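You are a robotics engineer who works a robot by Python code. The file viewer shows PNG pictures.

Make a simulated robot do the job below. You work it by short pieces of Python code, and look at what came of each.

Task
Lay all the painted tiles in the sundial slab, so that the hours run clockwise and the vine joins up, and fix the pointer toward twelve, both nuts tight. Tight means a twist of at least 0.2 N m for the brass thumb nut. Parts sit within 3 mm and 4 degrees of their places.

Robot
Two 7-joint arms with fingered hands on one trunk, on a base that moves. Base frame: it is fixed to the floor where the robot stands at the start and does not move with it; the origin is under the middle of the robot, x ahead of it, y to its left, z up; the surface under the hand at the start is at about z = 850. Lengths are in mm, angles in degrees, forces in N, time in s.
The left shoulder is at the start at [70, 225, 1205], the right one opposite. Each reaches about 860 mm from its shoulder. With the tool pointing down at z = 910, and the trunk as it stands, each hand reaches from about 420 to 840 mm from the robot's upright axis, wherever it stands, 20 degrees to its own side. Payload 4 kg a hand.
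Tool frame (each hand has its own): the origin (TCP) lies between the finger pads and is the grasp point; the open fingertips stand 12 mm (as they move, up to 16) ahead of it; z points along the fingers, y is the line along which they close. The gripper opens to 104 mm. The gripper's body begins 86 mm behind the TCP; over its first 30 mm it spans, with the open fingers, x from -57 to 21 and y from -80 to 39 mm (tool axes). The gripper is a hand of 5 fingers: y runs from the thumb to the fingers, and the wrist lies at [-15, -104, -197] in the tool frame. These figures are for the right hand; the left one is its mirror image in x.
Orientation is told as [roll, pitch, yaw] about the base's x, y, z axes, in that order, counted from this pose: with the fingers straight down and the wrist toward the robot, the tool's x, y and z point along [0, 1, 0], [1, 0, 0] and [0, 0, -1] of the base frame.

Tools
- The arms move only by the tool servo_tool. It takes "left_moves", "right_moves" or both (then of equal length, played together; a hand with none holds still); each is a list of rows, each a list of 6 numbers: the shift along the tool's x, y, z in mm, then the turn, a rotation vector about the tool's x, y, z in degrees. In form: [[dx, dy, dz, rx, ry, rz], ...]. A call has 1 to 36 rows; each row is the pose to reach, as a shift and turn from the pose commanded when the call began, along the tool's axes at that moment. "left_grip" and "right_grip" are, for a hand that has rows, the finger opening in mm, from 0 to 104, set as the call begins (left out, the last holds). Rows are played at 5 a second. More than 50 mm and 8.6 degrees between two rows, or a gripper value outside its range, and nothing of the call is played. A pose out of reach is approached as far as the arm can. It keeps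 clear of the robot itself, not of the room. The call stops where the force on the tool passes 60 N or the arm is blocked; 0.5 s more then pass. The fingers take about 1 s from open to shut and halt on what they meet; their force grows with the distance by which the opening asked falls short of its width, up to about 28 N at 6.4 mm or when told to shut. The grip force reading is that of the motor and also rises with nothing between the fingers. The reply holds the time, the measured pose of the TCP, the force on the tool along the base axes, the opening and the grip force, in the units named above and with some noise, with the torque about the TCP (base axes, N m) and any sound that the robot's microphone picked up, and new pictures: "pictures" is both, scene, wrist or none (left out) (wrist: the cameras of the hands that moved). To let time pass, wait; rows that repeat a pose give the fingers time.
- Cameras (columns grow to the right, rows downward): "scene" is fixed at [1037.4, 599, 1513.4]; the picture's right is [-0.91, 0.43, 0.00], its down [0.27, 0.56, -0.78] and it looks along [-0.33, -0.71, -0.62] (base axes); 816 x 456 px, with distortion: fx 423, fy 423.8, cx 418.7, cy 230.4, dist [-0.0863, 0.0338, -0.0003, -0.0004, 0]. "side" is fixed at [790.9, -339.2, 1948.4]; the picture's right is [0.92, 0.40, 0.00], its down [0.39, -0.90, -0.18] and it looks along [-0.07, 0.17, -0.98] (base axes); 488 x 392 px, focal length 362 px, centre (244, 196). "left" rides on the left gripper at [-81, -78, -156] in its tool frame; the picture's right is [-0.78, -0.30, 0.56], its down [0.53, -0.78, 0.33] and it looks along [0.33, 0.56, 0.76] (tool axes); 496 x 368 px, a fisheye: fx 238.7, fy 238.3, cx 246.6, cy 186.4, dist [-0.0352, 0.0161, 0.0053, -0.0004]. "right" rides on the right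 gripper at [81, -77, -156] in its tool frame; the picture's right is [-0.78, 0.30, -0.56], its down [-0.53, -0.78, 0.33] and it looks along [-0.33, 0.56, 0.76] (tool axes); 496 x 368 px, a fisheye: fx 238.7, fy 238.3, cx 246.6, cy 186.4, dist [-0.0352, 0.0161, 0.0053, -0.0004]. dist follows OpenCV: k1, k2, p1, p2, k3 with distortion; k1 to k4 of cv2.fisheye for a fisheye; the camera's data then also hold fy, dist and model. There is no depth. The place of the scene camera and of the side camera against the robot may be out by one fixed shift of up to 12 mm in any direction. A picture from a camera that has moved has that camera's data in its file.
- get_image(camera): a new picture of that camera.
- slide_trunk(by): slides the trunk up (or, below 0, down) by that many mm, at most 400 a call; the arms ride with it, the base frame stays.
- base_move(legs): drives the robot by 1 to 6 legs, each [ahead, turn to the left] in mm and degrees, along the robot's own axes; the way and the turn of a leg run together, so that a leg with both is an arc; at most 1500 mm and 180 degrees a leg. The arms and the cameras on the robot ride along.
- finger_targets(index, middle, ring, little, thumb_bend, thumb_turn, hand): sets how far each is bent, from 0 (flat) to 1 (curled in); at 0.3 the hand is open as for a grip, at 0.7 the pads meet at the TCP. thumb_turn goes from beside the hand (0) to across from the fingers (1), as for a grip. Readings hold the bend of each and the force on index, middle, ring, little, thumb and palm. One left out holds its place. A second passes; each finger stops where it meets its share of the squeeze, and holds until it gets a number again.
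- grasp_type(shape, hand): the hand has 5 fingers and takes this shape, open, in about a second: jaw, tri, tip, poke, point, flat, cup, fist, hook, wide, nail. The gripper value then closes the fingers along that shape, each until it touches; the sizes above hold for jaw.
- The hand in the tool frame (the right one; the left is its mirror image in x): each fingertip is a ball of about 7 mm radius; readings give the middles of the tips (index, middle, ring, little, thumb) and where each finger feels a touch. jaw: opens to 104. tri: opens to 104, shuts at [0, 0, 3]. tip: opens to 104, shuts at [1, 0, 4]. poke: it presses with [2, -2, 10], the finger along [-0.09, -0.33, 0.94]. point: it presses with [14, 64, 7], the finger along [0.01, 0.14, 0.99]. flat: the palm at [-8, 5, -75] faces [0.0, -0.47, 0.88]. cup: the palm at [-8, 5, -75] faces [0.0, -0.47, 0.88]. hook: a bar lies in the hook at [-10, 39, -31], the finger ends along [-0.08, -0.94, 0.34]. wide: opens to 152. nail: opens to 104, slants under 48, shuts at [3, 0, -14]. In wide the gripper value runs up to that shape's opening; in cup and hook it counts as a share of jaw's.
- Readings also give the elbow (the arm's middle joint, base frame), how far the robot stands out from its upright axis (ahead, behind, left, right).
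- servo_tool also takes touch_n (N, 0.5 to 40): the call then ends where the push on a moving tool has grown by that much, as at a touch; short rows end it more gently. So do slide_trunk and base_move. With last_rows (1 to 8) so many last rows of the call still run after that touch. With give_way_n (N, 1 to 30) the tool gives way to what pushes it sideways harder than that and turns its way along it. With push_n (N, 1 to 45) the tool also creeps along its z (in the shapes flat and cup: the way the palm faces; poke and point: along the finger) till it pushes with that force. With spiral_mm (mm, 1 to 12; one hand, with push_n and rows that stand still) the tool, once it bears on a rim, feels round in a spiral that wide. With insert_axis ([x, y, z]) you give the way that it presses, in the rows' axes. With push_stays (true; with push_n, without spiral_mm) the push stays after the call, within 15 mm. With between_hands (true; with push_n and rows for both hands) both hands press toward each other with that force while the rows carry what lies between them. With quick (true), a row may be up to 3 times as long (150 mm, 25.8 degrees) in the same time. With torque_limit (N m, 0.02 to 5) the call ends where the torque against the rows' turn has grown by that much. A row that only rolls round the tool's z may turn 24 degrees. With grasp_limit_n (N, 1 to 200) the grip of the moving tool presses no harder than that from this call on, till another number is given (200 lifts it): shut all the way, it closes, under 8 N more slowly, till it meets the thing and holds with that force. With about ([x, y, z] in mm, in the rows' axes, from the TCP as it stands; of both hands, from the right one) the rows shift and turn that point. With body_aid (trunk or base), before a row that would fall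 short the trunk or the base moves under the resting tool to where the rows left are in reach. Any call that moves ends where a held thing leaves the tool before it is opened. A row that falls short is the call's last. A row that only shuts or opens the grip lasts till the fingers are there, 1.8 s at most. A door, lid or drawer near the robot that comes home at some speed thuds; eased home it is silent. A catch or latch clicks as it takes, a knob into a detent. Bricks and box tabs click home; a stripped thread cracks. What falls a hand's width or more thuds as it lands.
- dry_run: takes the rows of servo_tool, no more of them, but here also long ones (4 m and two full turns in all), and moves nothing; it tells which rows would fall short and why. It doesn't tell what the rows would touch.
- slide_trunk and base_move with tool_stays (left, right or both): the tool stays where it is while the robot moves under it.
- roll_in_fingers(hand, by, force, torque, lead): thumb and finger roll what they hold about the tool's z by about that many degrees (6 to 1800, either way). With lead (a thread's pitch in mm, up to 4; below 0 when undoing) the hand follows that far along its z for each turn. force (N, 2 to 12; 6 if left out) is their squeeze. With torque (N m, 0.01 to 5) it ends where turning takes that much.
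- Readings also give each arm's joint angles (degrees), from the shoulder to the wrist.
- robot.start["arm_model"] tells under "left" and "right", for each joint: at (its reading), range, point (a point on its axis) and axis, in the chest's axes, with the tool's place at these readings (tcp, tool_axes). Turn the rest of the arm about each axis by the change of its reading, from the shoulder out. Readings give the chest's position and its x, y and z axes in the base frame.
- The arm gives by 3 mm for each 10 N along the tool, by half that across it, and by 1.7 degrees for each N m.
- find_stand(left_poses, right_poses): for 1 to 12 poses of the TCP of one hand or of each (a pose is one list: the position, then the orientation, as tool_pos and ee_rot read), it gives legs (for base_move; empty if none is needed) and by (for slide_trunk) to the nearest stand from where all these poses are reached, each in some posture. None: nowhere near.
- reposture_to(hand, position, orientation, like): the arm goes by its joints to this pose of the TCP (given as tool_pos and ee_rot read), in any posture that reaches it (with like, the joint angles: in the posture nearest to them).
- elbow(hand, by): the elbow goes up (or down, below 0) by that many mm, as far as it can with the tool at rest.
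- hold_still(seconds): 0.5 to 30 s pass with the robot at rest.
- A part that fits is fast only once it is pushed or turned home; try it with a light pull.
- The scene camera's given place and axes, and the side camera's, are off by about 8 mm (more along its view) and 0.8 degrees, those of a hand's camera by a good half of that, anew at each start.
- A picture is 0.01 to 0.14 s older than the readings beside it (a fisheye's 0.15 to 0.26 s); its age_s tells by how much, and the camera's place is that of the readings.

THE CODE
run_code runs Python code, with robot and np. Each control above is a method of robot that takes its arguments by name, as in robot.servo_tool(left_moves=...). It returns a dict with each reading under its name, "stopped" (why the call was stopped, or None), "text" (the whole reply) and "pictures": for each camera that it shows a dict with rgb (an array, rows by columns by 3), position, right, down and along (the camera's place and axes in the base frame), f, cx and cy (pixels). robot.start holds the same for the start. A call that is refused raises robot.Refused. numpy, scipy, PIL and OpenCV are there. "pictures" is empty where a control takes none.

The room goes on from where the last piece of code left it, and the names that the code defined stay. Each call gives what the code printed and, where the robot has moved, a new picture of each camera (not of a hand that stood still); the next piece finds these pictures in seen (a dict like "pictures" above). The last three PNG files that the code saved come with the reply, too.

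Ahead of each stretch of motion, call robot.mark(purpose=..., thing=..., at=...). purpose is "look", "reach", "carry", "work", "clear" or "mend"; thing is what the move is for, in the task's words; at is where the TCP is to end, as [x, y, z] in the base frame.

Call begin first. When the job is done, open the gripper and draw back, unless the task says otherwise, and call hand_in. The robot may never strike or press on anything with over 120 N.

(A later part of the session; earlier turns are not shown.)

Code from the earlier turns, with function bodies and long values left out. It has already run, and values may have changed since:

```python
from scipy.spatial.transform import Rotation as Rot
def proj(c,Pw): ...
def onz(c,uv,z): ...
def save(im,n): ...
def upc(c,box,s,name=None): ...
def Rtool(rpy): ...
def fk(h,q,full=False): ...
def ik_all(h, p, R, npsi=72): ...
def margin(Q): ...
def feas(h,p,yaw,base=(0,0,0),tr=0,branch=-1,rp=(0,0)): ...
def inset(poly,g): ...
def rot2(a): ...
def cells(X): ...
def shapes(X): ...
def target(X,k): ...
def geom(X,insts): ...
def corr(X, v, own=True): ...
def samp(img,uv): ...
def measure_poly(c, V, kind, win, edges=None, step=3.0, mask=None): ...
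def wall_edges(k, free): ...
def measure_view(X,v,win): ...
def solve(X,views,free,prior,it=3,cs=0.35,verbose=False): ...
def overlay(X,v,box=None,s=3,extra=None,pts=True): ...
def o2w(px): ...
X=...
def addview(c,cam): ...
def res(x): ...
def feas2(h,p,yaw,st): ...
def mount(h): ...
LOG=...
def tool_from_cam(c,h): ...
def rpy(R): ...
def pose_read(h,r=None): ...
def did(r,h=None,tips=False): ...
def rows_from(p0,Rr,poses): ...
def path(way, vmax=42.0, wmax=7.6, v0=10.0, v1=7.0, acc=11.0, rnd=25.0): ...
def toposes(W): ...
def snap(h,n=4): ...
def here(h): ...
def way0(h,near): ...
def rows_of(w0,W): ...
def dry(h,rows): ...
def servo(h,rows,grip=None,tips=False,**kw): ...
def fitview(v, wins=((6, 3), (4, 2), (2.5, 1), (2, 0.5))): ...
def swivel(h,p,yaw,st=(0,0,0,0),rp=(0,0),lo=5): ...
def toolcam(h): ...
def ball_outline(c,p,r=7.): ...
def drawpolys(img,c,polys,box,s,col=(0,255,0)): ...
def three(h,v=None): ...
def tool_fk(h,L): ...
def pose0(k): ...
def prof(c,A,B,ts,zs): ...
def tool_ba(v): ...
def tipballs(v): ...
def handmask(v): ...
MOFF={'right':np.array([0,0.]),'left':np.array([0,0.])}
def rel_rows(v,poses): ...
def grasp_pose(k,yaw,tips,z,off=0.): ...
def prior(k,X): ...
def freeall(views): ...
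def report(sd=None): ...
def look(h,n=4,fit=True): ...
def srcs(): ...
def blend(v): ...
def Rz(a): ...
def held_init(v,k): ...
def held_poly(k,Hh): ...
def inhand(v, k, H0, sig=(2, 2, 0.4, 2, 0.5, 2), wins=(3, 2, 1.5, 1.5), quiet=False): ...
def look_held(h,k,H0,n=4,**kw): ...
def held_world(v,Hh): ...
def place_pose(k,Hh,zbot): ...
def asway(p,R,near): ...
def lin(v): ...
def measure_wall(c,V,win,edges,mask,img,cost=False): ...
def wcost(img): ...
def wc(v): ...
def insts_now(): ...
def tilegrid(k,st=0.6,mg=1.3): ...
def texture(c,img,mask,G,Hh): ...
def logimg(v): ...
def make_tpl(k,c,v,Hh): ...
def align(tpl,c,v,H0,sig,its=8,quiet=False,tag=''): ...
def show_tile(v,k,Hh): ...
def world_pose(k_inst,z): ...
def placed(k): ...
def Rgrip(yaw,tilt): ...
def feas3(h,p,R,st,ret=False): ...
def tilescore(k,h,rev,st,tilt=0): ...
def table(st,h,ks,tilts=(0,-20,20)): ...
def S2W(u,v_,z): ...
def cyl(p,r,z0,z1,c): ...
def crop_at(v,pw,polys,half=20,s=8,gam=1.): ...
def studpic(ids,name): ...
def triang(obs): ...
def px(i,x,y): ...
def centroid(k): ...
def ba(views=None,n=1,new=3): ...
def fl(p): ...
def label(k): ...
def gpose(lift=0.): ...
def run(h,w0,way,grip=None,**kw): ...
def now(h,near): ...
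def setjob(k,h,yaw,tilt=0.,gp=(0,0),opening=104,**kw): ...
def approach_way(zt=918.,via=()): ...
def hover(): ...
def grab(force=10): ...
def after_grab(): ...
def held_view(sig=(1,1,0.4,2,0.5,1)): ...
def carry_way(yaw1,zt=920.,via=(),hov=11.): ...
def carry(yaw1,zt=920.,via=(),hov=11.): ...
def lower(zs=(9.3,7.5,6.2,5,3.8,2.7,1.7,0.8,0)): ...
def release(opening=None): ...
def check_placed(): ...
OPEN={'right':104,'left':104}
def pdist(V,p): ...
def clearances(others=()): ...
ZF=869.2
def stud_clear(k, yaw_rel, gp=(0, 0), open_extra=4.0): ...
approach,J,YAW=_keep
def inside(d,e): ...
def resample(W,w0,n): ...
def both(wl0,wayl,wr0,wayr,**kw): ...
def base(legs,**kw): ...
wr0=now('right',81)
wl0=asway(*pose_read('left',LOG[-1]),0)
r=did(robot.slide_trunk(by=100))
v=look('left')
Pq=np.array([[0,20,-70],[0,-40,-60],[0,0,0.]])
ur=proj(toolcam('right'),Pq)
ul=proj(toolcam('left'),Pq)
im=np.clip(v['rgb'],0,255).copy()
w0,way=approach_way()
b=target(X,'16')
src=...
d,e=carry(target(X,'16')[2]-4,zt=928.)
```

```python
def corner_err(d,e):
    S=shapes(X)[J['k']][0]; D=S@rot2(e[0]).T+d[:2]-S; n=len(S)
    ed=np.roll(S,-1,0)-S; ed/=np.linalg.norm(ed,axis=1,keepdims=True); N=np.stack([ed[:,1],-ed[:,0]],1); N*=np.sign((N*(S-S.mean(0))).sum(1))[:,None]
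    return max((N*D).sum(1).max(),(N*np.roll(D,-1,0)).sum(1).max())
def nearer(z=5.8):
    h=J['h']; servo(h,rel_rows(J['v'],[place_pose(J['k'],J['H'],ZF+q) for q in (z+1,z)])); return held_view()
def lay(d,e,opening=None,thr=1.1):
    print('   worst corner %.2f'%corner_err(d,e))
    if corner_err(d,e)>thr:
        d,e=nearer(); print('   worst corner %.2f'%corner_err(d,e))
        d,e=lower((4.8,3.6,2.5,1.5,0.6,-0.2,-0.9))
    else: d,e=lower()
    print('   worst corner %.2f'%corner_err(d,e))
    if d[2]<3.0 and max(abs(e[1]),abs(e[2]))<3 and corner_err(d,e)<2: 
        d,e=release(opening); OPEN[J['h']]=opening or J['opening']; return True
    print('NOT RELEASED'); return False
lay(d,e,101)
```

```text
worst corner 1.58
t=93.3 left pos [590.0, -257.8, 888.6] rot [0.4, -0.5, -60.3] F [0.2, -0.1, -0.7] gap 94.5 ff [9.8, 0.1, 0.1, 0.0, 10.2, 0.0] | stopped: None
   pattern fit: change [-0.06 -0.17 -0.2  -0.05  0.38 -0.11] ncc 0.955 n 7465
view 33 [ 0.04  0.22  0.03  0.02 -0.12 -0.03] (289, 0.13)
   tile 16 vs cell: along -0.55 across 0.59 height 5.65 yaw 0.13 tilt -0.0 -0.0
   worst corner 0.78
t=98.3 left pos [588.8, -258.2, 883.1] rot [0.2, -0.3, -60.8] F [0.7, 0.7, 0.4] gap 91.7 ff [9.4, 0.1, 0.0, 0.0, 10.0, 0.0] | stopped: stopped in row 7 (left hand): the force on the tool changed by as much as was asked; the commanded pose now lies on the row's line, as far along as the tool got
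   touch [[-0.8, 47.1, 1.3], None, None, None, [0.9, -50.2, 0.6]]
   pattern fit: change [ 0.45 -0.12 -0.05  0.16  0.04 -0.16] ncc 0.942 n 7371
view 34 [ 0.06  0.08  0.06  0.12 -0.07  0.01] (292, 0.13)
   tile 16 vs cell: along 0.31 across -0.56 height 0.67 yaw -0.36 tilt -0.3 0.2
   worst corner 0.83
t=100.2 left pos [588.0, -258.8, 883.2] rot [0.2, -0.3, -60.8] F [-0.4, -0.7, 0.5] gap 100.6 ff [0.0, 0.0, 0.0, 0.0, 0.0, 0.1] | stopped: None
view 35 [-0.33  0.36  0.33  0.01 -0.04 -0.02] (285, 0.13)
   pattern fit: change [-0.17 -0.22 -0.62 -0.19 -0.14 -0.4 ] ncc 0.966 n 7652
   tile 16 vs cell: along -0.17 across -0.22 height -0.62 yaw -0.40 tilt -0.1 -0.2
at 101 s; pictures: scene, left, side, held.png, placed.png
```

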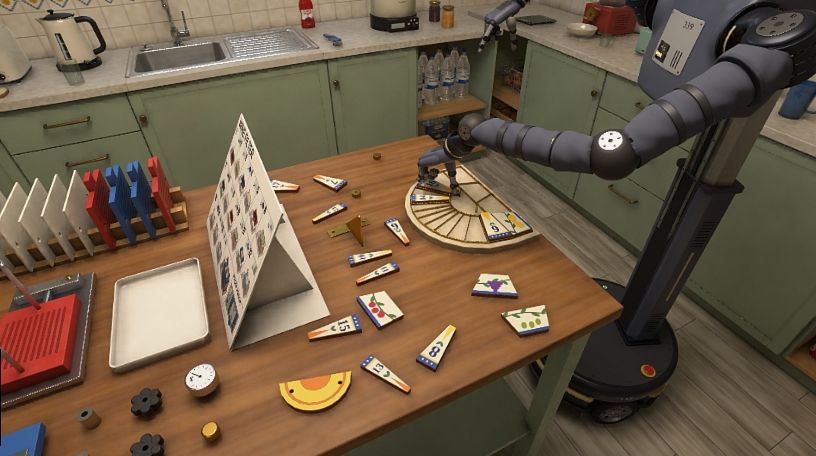

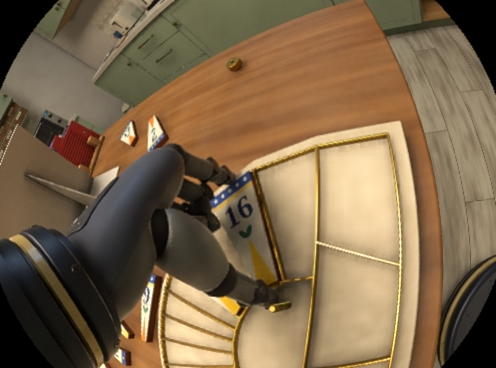

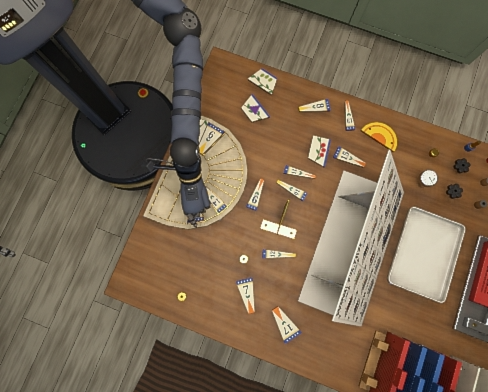

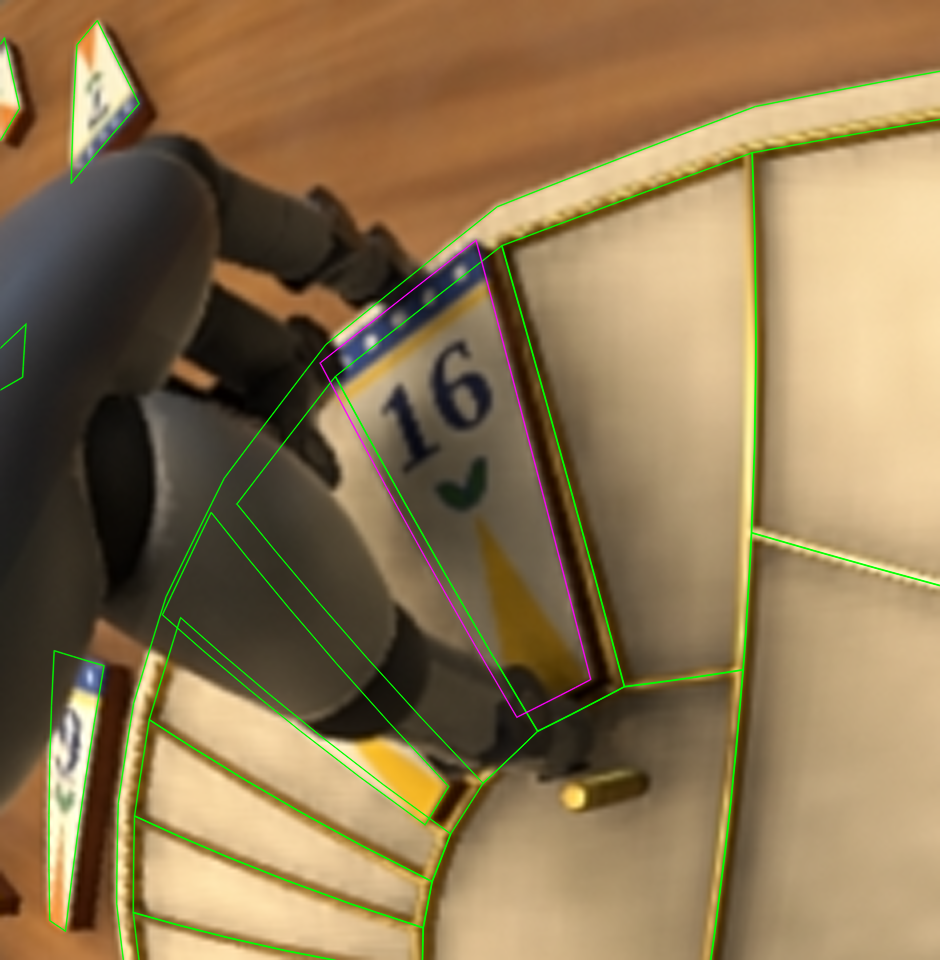

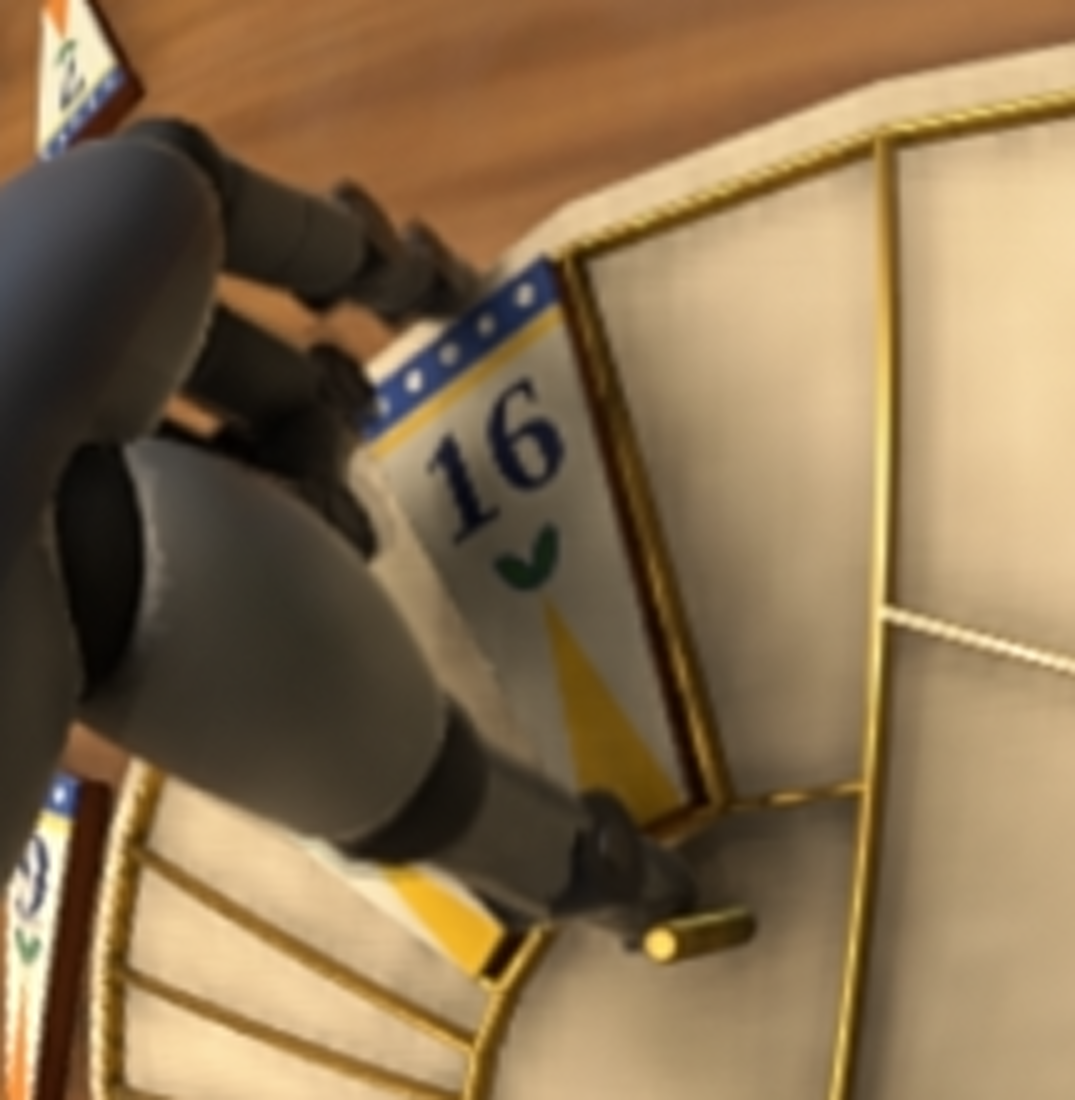

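```python
def approach(zt=920.,via=(),lift=None):
    h=J['h']; k=J['k']; w0,way=approach_way(zt,via); og=J['opening']
    t=dry(h,rows_of(w0,np.array(way)))['text']
    if not t.startswith('every'): print('DRY:',t); raise RuntimeError('not in reach')
    if lift or (abs(og-OPEN[h])>4 and w0[2]<895):
        L=lift or 18; w1=w0+[0,0,L,0,0,0]; servo(h,rows_of(w0,np.array([w0+[0,0,L*f,0,0,0] for f in ((.4,1) if L<20 else (.25,.65,1))]))); w0=w1
    robot.mark(purpose='reach',thing=label(k),at=fl(gpose()[0]))
    run(h,w0,way,og if og!=OPEN[h] else None,rnd=40); YAW[h]=way[-1][5]; OPEN[h]=og
    return hover()
def check_whole(yaw1,zt=920.,via=(),zc=925.,viac=()):
    h=J['h']; w0,way=approach_way(zt,via); b=target(X,J['k']); g=way[-1]; e=np.r_[b[:2],883,g[3:5],yaw1]
    rest=[g-[0,0,20,0,0,0],np.r_[g[:2],zc,g[3:]]]+[np.r_[q[:3],g[3:]*(1-q[3])+e[3:]*q[3]] for q in viac]+([] if viac else [np.r_[(g[:2]+e[:2])/2,zc,(g[3:]+e[3:])/2]])+[e+[0,0,40,0,0,0],e]
    way=way[:1]+[(way[0]+way[1])/2]+way[1:]
    t=dry(h,rows_of(w0,np.array(way+rest)))['text']
    if not t.startswith('every'): print('DRY:',t); raise RuntimeError('job not in reach')
def tile_job(k,h,yaw0,yaw1,tilt=0.,opening=104,gp=(0,0),via=(),viac=(),zt=920.,zc=925.,lift=None,ropen=None,others=(),dy=0.):
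    setjob(k,h,yaw0,tilt,gp,opening,dy=dy); check_whole(yaw1,zt,via,zc,viac)
    approach(zt,via,lift); clearances(others); grab()
    d,e=carry(yaw1,zc,viac); return lay(d,e,ropen)
tile_job('olive','left',pose0('olive')[2],2.,opening=64,lift=26,ropen=62)
```

```text
t=104.3 left pos [587.6, -259.2, 907.3] rot [0.2, -0.4, -60.8] F [0.2, -0.6, 0.0] gap 93.7 ff [0.1, 0.0, 0.1, 0.0, 0.0, 0.1] | stopped: None
t=108.4 left pos [621.7, 206.5, 882.0] rot [-0.4, 0.3, -101.6] F [0.0, -1.3, 0.2] gap 65.7 ff [0.1, 0.0, 0.1, 0.0, 0.0, 0.0] | stopped: None
   rows 17 q [42.7, 59.0, -55.8, 61.3, 112.7, -71.3, -94.4] elbow [376.7, 387.3, 1180.2]
view 36 [ 0.1   1.31 -1.36  0.15 -0.08 -0.08] (417, 0.21)
   hover: tile [ 622.6   207.55 -101.89] moved [-0.22 -0.28 -0.01] good edge pts 53 of 53 to go [ 0.8  -0.09 20.44]
   tips [ 0.  39.   4.5] [ -0.2 -39.9   3.1] clearance index/thumb {'olive': (np.float64(4.7), np.float64(4.3))} ball z 857.5 858.9
t=112.5 left pos [622.5, 207.6, 862.5] rot [0.2, 0.2, -102.1] F [-0.7, 0.6, -0.4] gap 65.7 ff [0.0, 0.0, 0.1, 0.1, 0.0, 0.0] | stopped: None
t=114.1 left pos [622.6, 207.7, 862.5] rot [0.2, 0.2, -102.1] F [0.2, -0.8, 0.4] gap 50.6 ff [9.5, 0.1, 0.0, 0.0, 9.5, 0.0] | stopped: None
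   tips [0.1, 31.8, 3.9] [0.0, -34.0, 2.5] touch [[0.5, 27.3, 4.3], None, None, None, [-0.2, -28.4, 2.8]]
view 37 [ 0.14  0.66 -1.11  0.04  0.02 -0.03] (337, 0.16)
   pattern fit: change [-1.06  0.51 -0.31  0.36  0.07  0.08] ncc 0.988 n 7910
   in hand [ 0.75 -0.27  3.68]
t=119.5 left pos [500.1, -206.7, 893.3] rot [-0.2, 0.6, 1.6] F [0.5, -0.9, -0.8] gap 50.2 ff [9.5, 0.1, 0.0, 0.1, 9.5, 0.0] | stopped: None
   rows 20 q [41.2, 6.0, -65.0, 85.1, 3.0, -95.0, 83.3] elbow [362.1, 114.0, 1062.0]
   pattern fit: change [-0.13 -0.2  -0.11 -0.07  0.6   0.09] ncc 0.982 n 7954
view 38 [-0.69 -1.05 -0.08 -0.15 -0.03 -0.09] (592, 0.18)
   tile olive vs cell: along 2.49 across -1.98 height 10.83 yaw 0.04 tilt 1.1 -0.0
   worst corner 2.53
t=122.7 left pos [497.9, -204.5, 889.9] rot [-0.2, -0.6, 2.1] F [0.2, -0.1, -0.4] gap 50.2 ff [9.4, 0.0, 0.0, 0.0, 9.6, 0.1] | stopped: None
   pattern fit: change [-0.06 -0.18 -0.09 -0.05  0.57  0.11] ncc 0.984 n 7955
view 39 [ 0.24 -0.22  0.09 -0.08  0.06  0.05] (583, 0.15)
   tile olive vs cell: along -0.08 across -0.14 height 6.34 yaw 0.54 tilt -0.1 -0.0
   worst corner 0.36
t=127.3 left pos [498.6, -203.6, 883.0] rot [-0.1, -0.6, 1.7] F [-0.6, 0.2, 0.7] gap 49.2 ff [10.3, 0.1, 0.0, 0.0, 10.1, 0.0] | stopped: stopped in row 7 (left hand): the force on the tool changed by as much as was asked; the commanded pose now lies on the row's line, as far along as the tool got
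   touch [[0.0, 27.1, 5.5], None, None, None, [0.1, -29.1, 3.7]]
   pattern fit: change [-0.38 -0.17 -0.27  0.14  0.14 -0.1 ] ncc 0.982 n 7911
view 40 [ 0.51 -0.37 -0.63  0.02 -0.    0.06] (592, 0.15)
   tile olive vs cell: along -0.12 across -0.24 height 0.54 yaw -0.15 tilt -0.5 0.2
   worst corner 0.37
t=129.5 left pos [497.7, -202.8, 883.3] rot [-0.1, -0.6, 1.7] F [-3.9, 1.2, -0.6] gap 61.8 ff [4.7, 0.0, 0.0, 0.1, 0.0, 0.1] | stopped: None
view 41 [ 0.94  0.05 -0.94  0.05 -0.03  0.03] (579, 0.15)
   pattern fit: change [-0.09  0.94 -0.57  0.08 -0.07 -0.03] ncc 0.981 n 8374
   tile olive vs cell: along -0.09 across 0.94 height -0.57 yaw -0.03 tilt -0.1 0.1
at 130 s; pictures: scene, left, side, hover.png, held.png, placed.png
```

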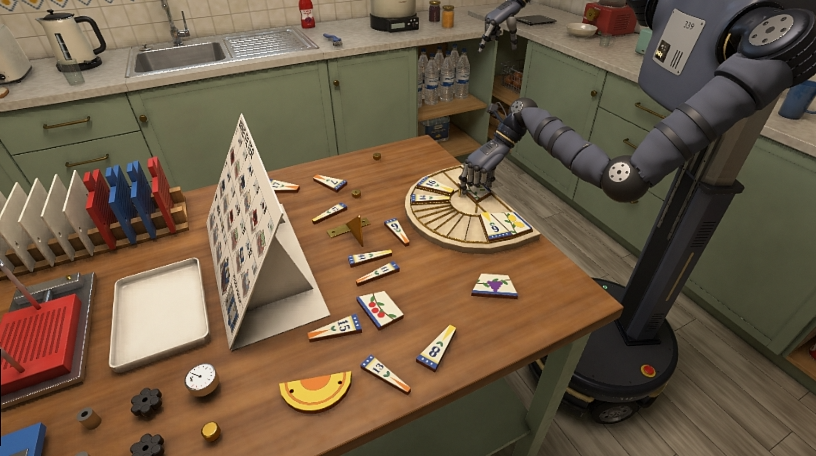

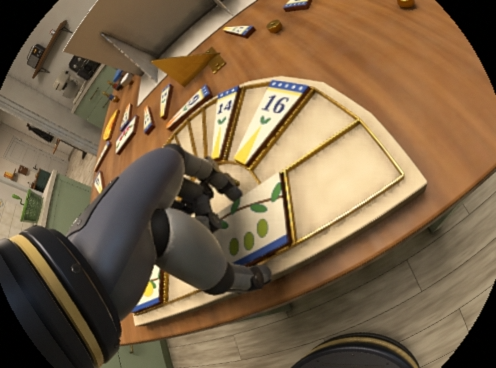

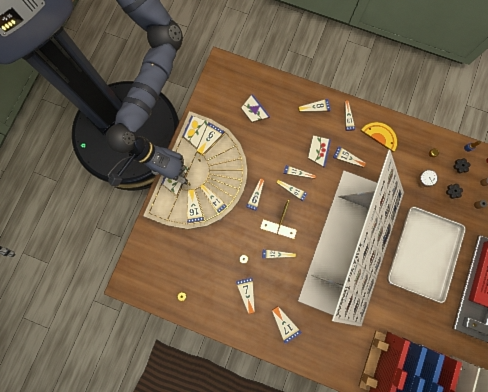

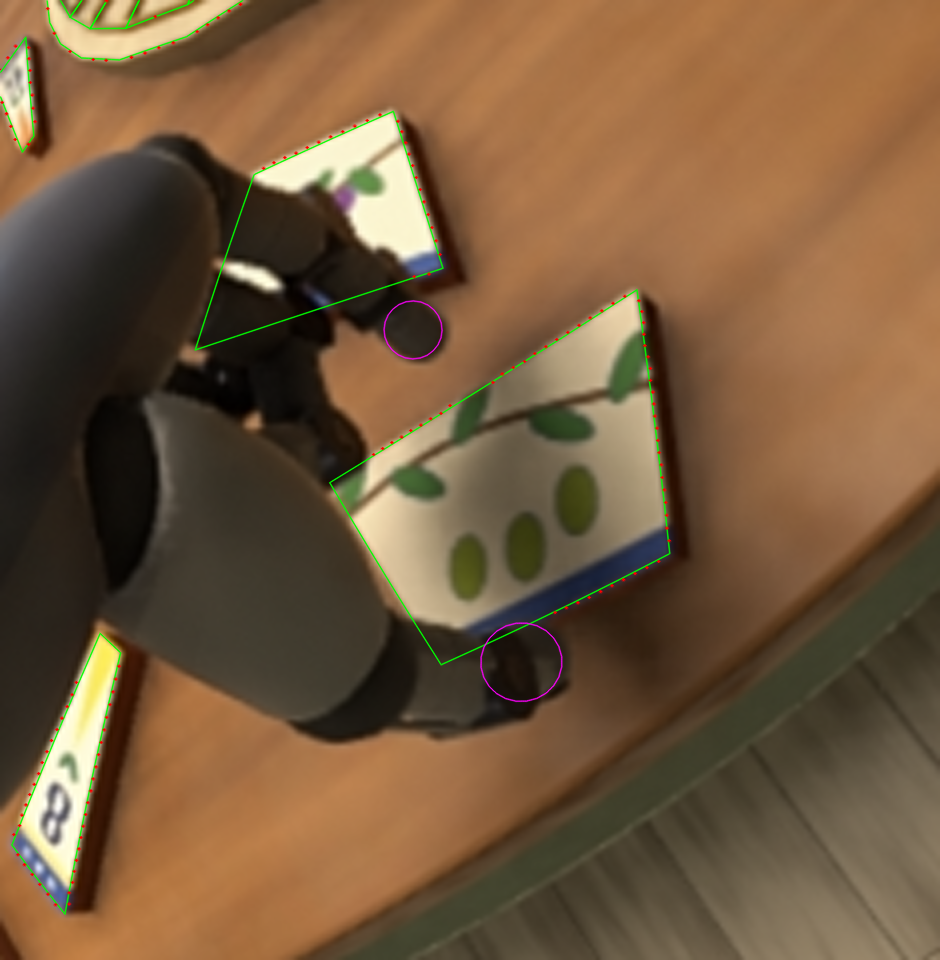

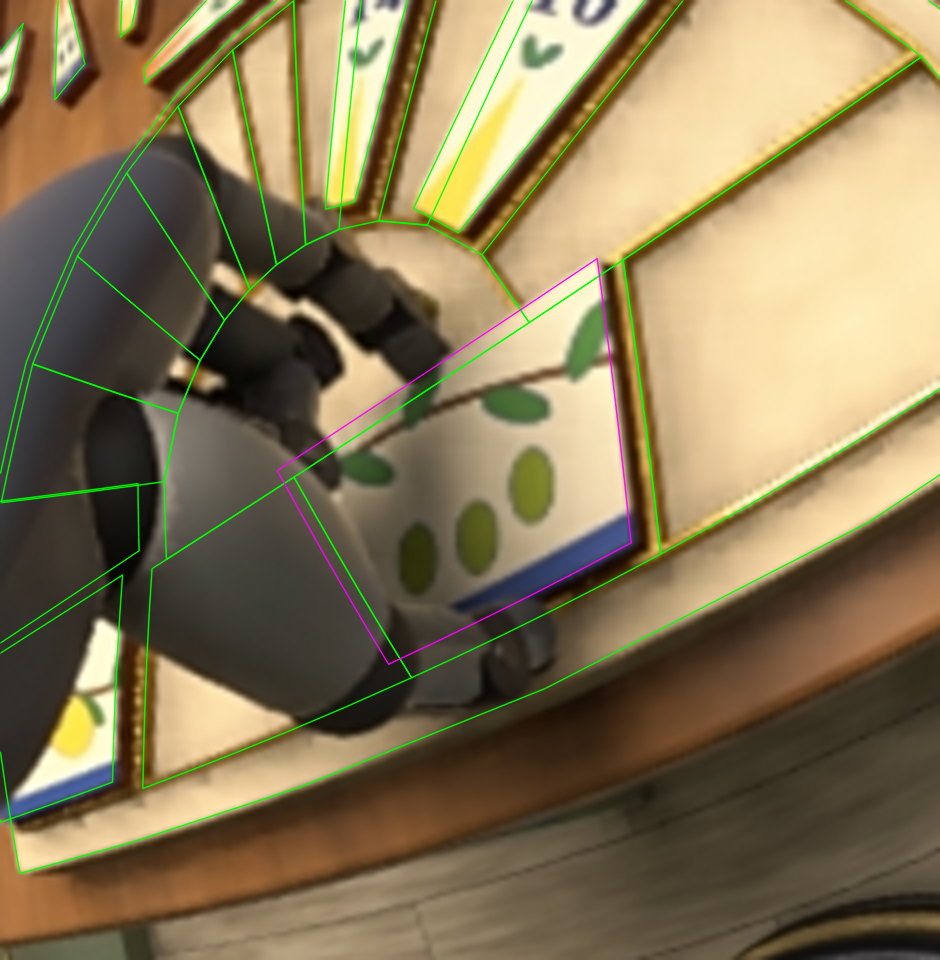

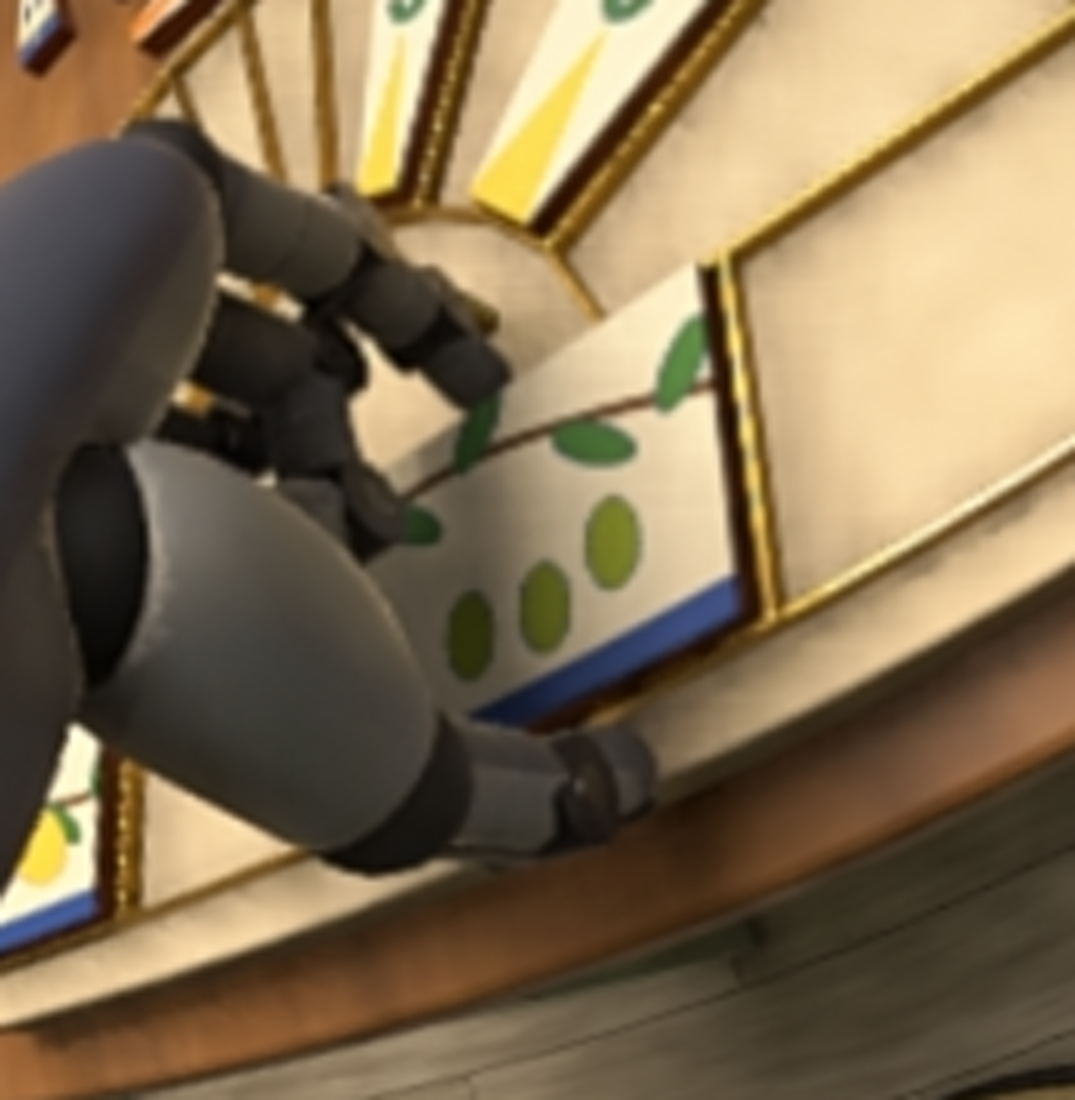

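```python
CMD={}
def cmd_reset(h,n=1):
    p,R=pose_read(h,LOG[-1]); CMD[h]=[p,R,n]
def cmd_step(h,rows,r):
    p,R,n=CMD[h]; row=np.array(rows[-1]); pr,Rr=pose_read(h,r)
    p=p+R@row[:3]; R=R@Rot.from_rotvec(np.radians(row[3:])).as_matrix()
    if r['stopped']: p[2]=pr[2]
    moved=np.linalg.norm(row[:3])>1.5 or np.linalg.norm(row[3:])>1
    if moved:
        n=min(n+1,10); e=Rot.from_matrix(Rr@R.T).as_rotvec()
        if np.degrees(np.linalg.norm(e))>2 or np.linalg.norm(pr-p)>6: print('   (command track reset)',(pr-p).round(1),np.degrees(e).round(1)); n=1
        R=Rot.from_rotvec(e/n).as_matrix()@R; p=p+(pr-p)/min(n,3)
    CMD[h]=[p,R,n]
def servo(h,rows,grip=None,tips=False,**kw):
    a={h+'_moves':rows}
    if grip is not None: a[h+'_grip']=float(grip)
    r=did(robot.servo_tool(**a,**kw),h,tips); cmd_step(h,rows,r); return r
def now(h,near): return asway(CMD[h][0],CMD[h][1],near)
def base(legs,**kw):
    b0=LOG[-1]['robot x, y, heading']; r=did(robot.base_move(legs=legs,**kw)); b1=r['robot x, y, heading']; Rb=Rz(b1[2]-b0[2])
    for h in CMD: CMD[h]=[pose_read(h,r)[0],Rb@CMD[h][1],min(CMD[h][2],6)]; YAW[h]+=b1[2]-b0[2]
    print('   base',b1,r['stands out'],r['chest position']); return r
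def trunk(by):
    r=did(robot.slide_trunk(by=by))
    for h in CMD: CMD[h][0]=pose_read(h,r)[0]
    return r
cmd_reset('left'); cmd_reset('right')
# the hand gave way to the stud by about a millimetre; use the pose from before the opening
CMD['left']=[np.array([498.3,-203.8,883.2]),Rtool([-0.15,-0.2,1.8]),2]
tile_job('grape','left',pose0('grape')[2]+9,11.,opening=64,gp=(0,0.4),lift=26,ropen=60.5)
```

```text
t=133.5 left pos [498.6, -204.1, 909.1] rot [-0.1, -0.6, 1.7] F [-0.5, -0.2, -0.4] gap 65.5 ff [0.0, 0.0, 0.0, 0.1, 0.0, 0.0] | stopped: None
t=138.0 left pos [632.8, 97.0, 884.6] rot [0.4, 0.3, -112.0] F [1.0, 0.0, -0.2] gap 65.5 ff [0.0, 0.0, 0.0, 0.0, 0.0, 0.1] | stopped: None
   rows 20 q [51.6, 46.2, -60.9, 57.7, 106.3, -74.1, -92.6] elbow [413.1, 319.1, 1166.1]
view 42 [-0.71  0.7   0.37  0.06  0.05  0.04] (460, 0.22)
   hover: tile [ 630.77   98.8  -120.56] moved [-0.11  0.08 -0.  ] good edge pts 60 of 63 to go [-2.42 -0.45 22.56]
   tips [-0.7 39.1  3.7] [ -0.1 -39.8   3.3] clearance index/thumb {'grape': (np.float64(4.5), np.float64(3.8))} ball z 858.4 858.8
t=142.3 left pos [632.7, 98.7, 861.2] rot [-0.1, -0.1, -111.8] F [0.4, -0.7, 1.3] gap 65.5 ff [0.0, 0.1, 0.1, 0.1, 0.4, 0.0] | stopped: None
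t=143.7 left pos [632.6, 98.7, 861.4] rot [-0.1, -0.1, -111.8] F [-0.1, -0.2, 0.1] gap 51.7 ff [10.2, 0.1, 0.1, 0.0, 9.1, 0.1] | stopped: None
   tips [-0.7, 31.7, 3.6] [0.3, -35.4, 3.1] touch [[0.4, 28.1, 5.8], None, None, None, [-1.7, -29.9, 3.0]]
view 43 [ 0.34 -0.29 -0.43 -0.09 -0.01  0.05] (392, 0.2)
   pattern fit: change [-0.84 -0.05 -0.04 -0.09  0.13  1.02] ncc 0.980 n 8186
   in hand [-0.73 -1.19  2.95]
t=149.2 left pos [494.3, -124.3, 893.0] rot [0.4, -0.6, 9.4] F [0.3, -0.1, -1.4] gap 49.7 ff [9.2, 0.0, 0.0, 0.1, 9.3, 0.0] | stopped: None
   rows 22 q [37.5, 17.2, -65.8, 99.0, 3.1, -102.1, 90.7] elbow [365.2, 179.9, 1056.3]
   pattern fit: change [-0.44  0.12 -0.19  0.12  0.54  0.27] ncc 0.981 n 8135
view 44 [ 0.18 -0.1   0.14 -0.   -0.03 -0.06] (681, 0.2)
   tile grape vs cell: along -1.90 across -0.36 height 10.33 yaw -0.07 tilt 0.2 0.5
   worst corner 1.96
t=152.5 left pos [496.4, -123.0, 888.8] rot [-0.5, -0.8, 9.9] F [0.1, -0.5, -1.5] gap 49.9 ff [9.1, 0.0, 0.0, 0.1, 9.1, 0.0] | stopped: None
   pattern fit: change [-0.77  0.45 -0.08  0.66  0.43 -0.9 ] ncc 0.981 n 8069
view 45 [ 0.39 -0.57  0.18 -0.09  0.01  0.06] (699, 0.15)
   tile grape vs cell: along 0.06 across 0.25 height 5.49 yaw -0.75 tilt -0.2 0.4
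   worst corner 0.81
t=156.9 left pos [497.0, -122.6, 883.5] rot [-0.8, -0.5, 10.2] F [0.3, 0.7, 0.7] gap 49.9 ff [9.6, 0.0, 0.0, 0.0, 9.9, 0.2] | stopped: stopped in row 6 (left hand): the force on the tool changed by as much as was asked; the commanded pose now lies on the row's line, as far along as the tool got
   touch [[-0.2, 27.1, 4.4], None, None, None, [-0.7, -30.9, 3.3]]
   pattern fit: change [-0.49  0.24 -0.16 -2.44  0.34  0.52] ncc 0.982 n 8203
view 46 [ 0.27 -0.65 -0.74  0.   -0.11 -0.01] (701, 0.16)
   tile grape vs cell: along 0.69 across -0.22 height 1.82 yaw 1.11 tilt 0.1 -3.2
   worst corner 1.26
NOT RELEASED
at 158 s; pictures: scene, left, side, hover.png, held.png
```

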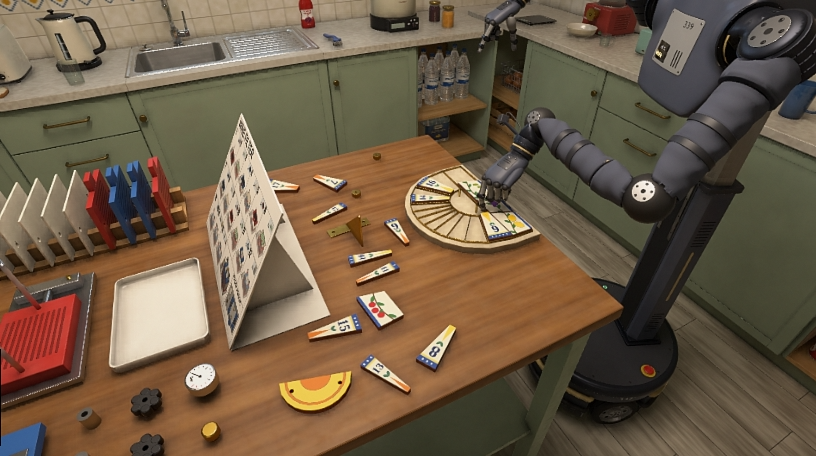

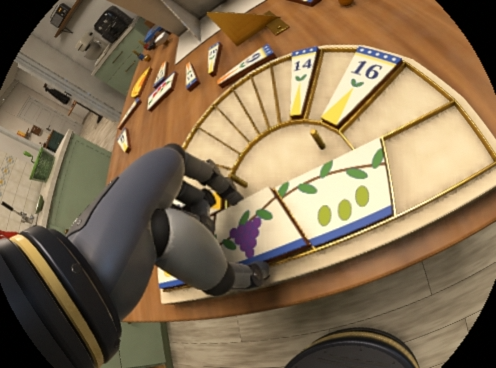

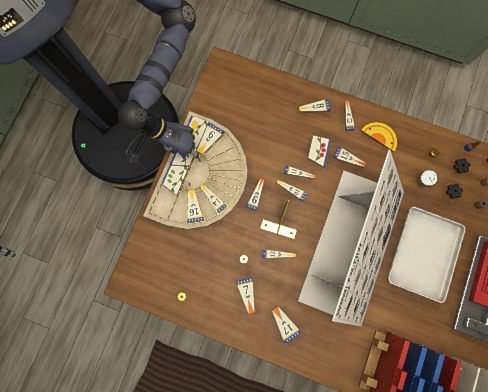

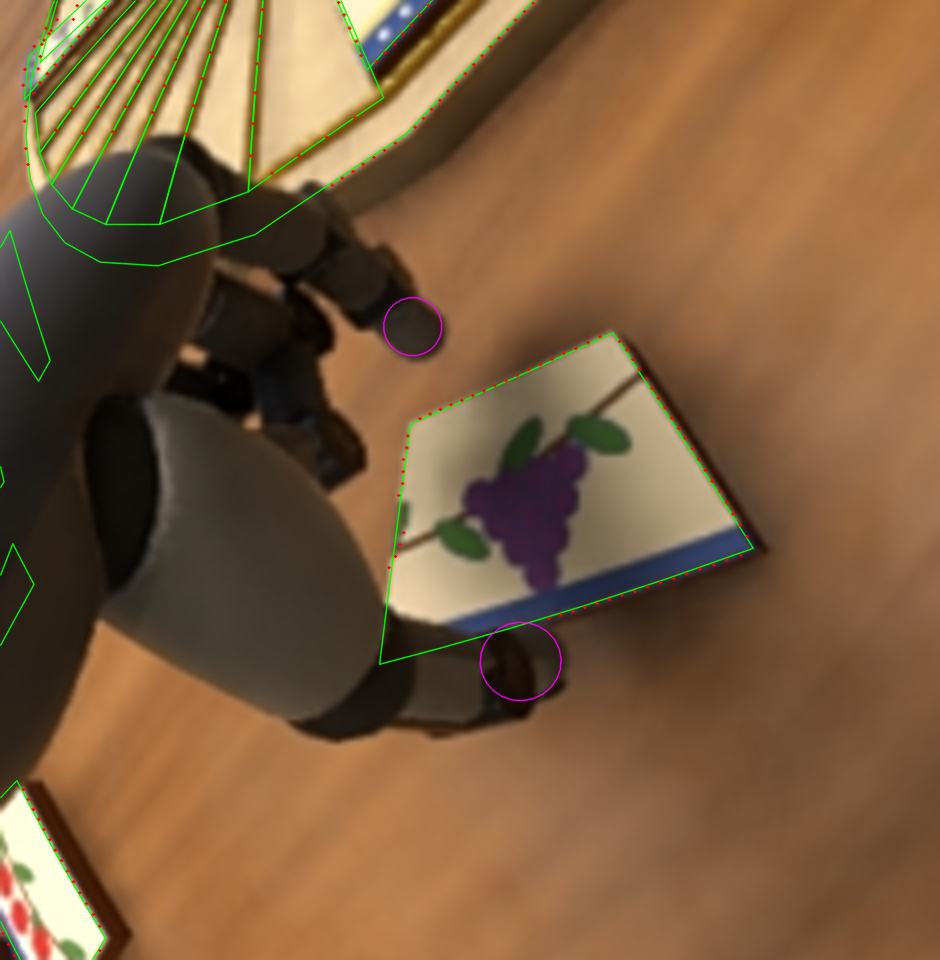

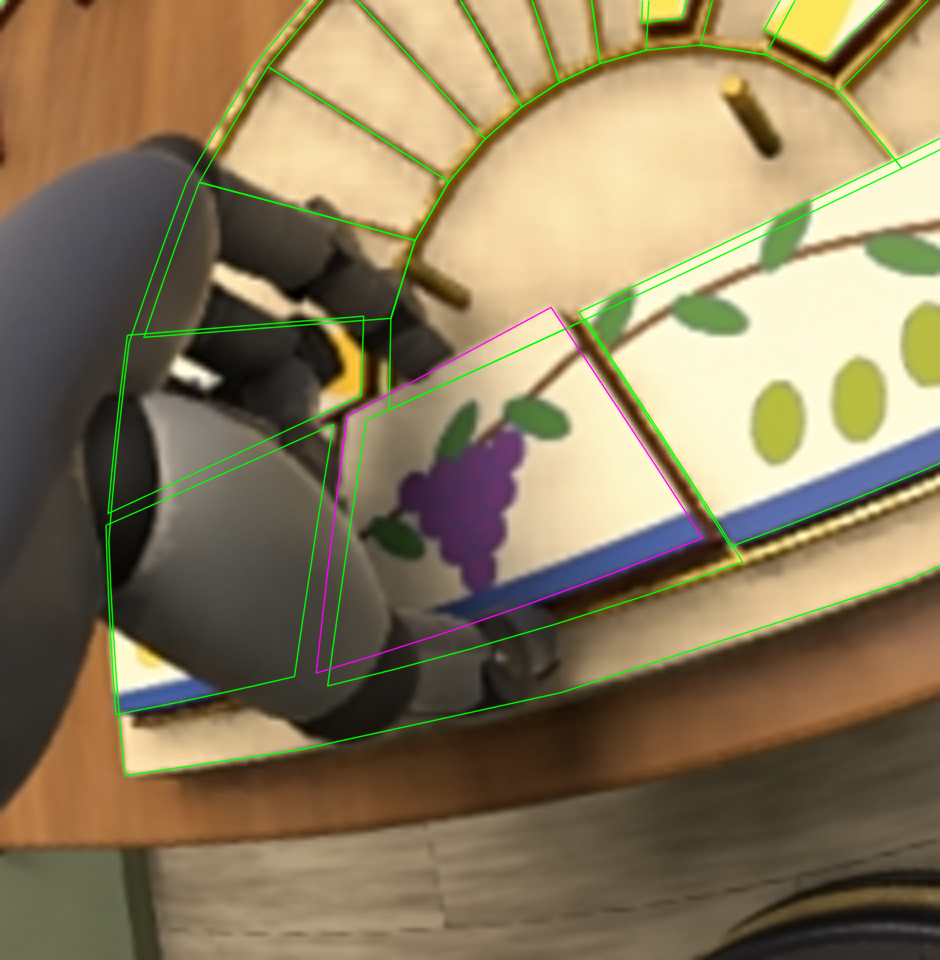

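```python
d,e=lower((2.2,1.8,1.2,0.6,0,-0.5)); print(corner_err(d,e))
if d[2]<2.2 and max(abs(e[1]),abs(e[2]))<2 and corner_err(d,e)<1.4: release(60.5); OPEN['left']=60.5
```

```text
t=161.5 left pos [495.8, -122.6, 884.3] rot [2.4, -1.1, 9.1] F [-0.5, -0.3, 0.1] gap 49.9 ff [9.8, 0.1, 0.0, 0.0, 9.8, 0.0] | stopped: stopped in row 6 (left hand): the force on the tool changed by as much as was asked; the commanded pose now lies on the row's line, as far along as the tool got
   touch [[1.3, 27.3, 5.0], None, None, None, [0.8, -30.9, 4.0]]
   pattern fit: change [-0.79  0.15 -0.15 -0.85  0.29  0.31] ncc 0.980 n 8196
view 47 [ 0.88 -0.46 -0.07  0.06  0.02  0.01] (702, 0.17)
   tile grape vs cell: along -0.38 across -0.51 height 1.31 yaw -0.34 tilt -0.1 1.6
0.6513109644644679
t=163.6 left pos [496.3, -123.4, 883.8] rot [2.4, -1.1, 9.1] F [-2.5, 0.7, 0.3] gap 59.0 ff [1.9, 0.0, 0.0, 0.1, 0.1, 0.0] | stopped: None
view 48 [ 0.75 -0.49 -0.15 -0.13 -0.03 -0.01] (686, 0.17)
   pattern fit: change [-0.37 -0.33 -0.48 -0.13  0.07  0.53] ncc 0.982 n 8677
   tile grape vs cell: along -0.37 across -0.33 height -0.48 yaw 0.53 tilt 0.1 -0.1
at 164 s; pictures: scene, left, side, held.png, placed.png
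```

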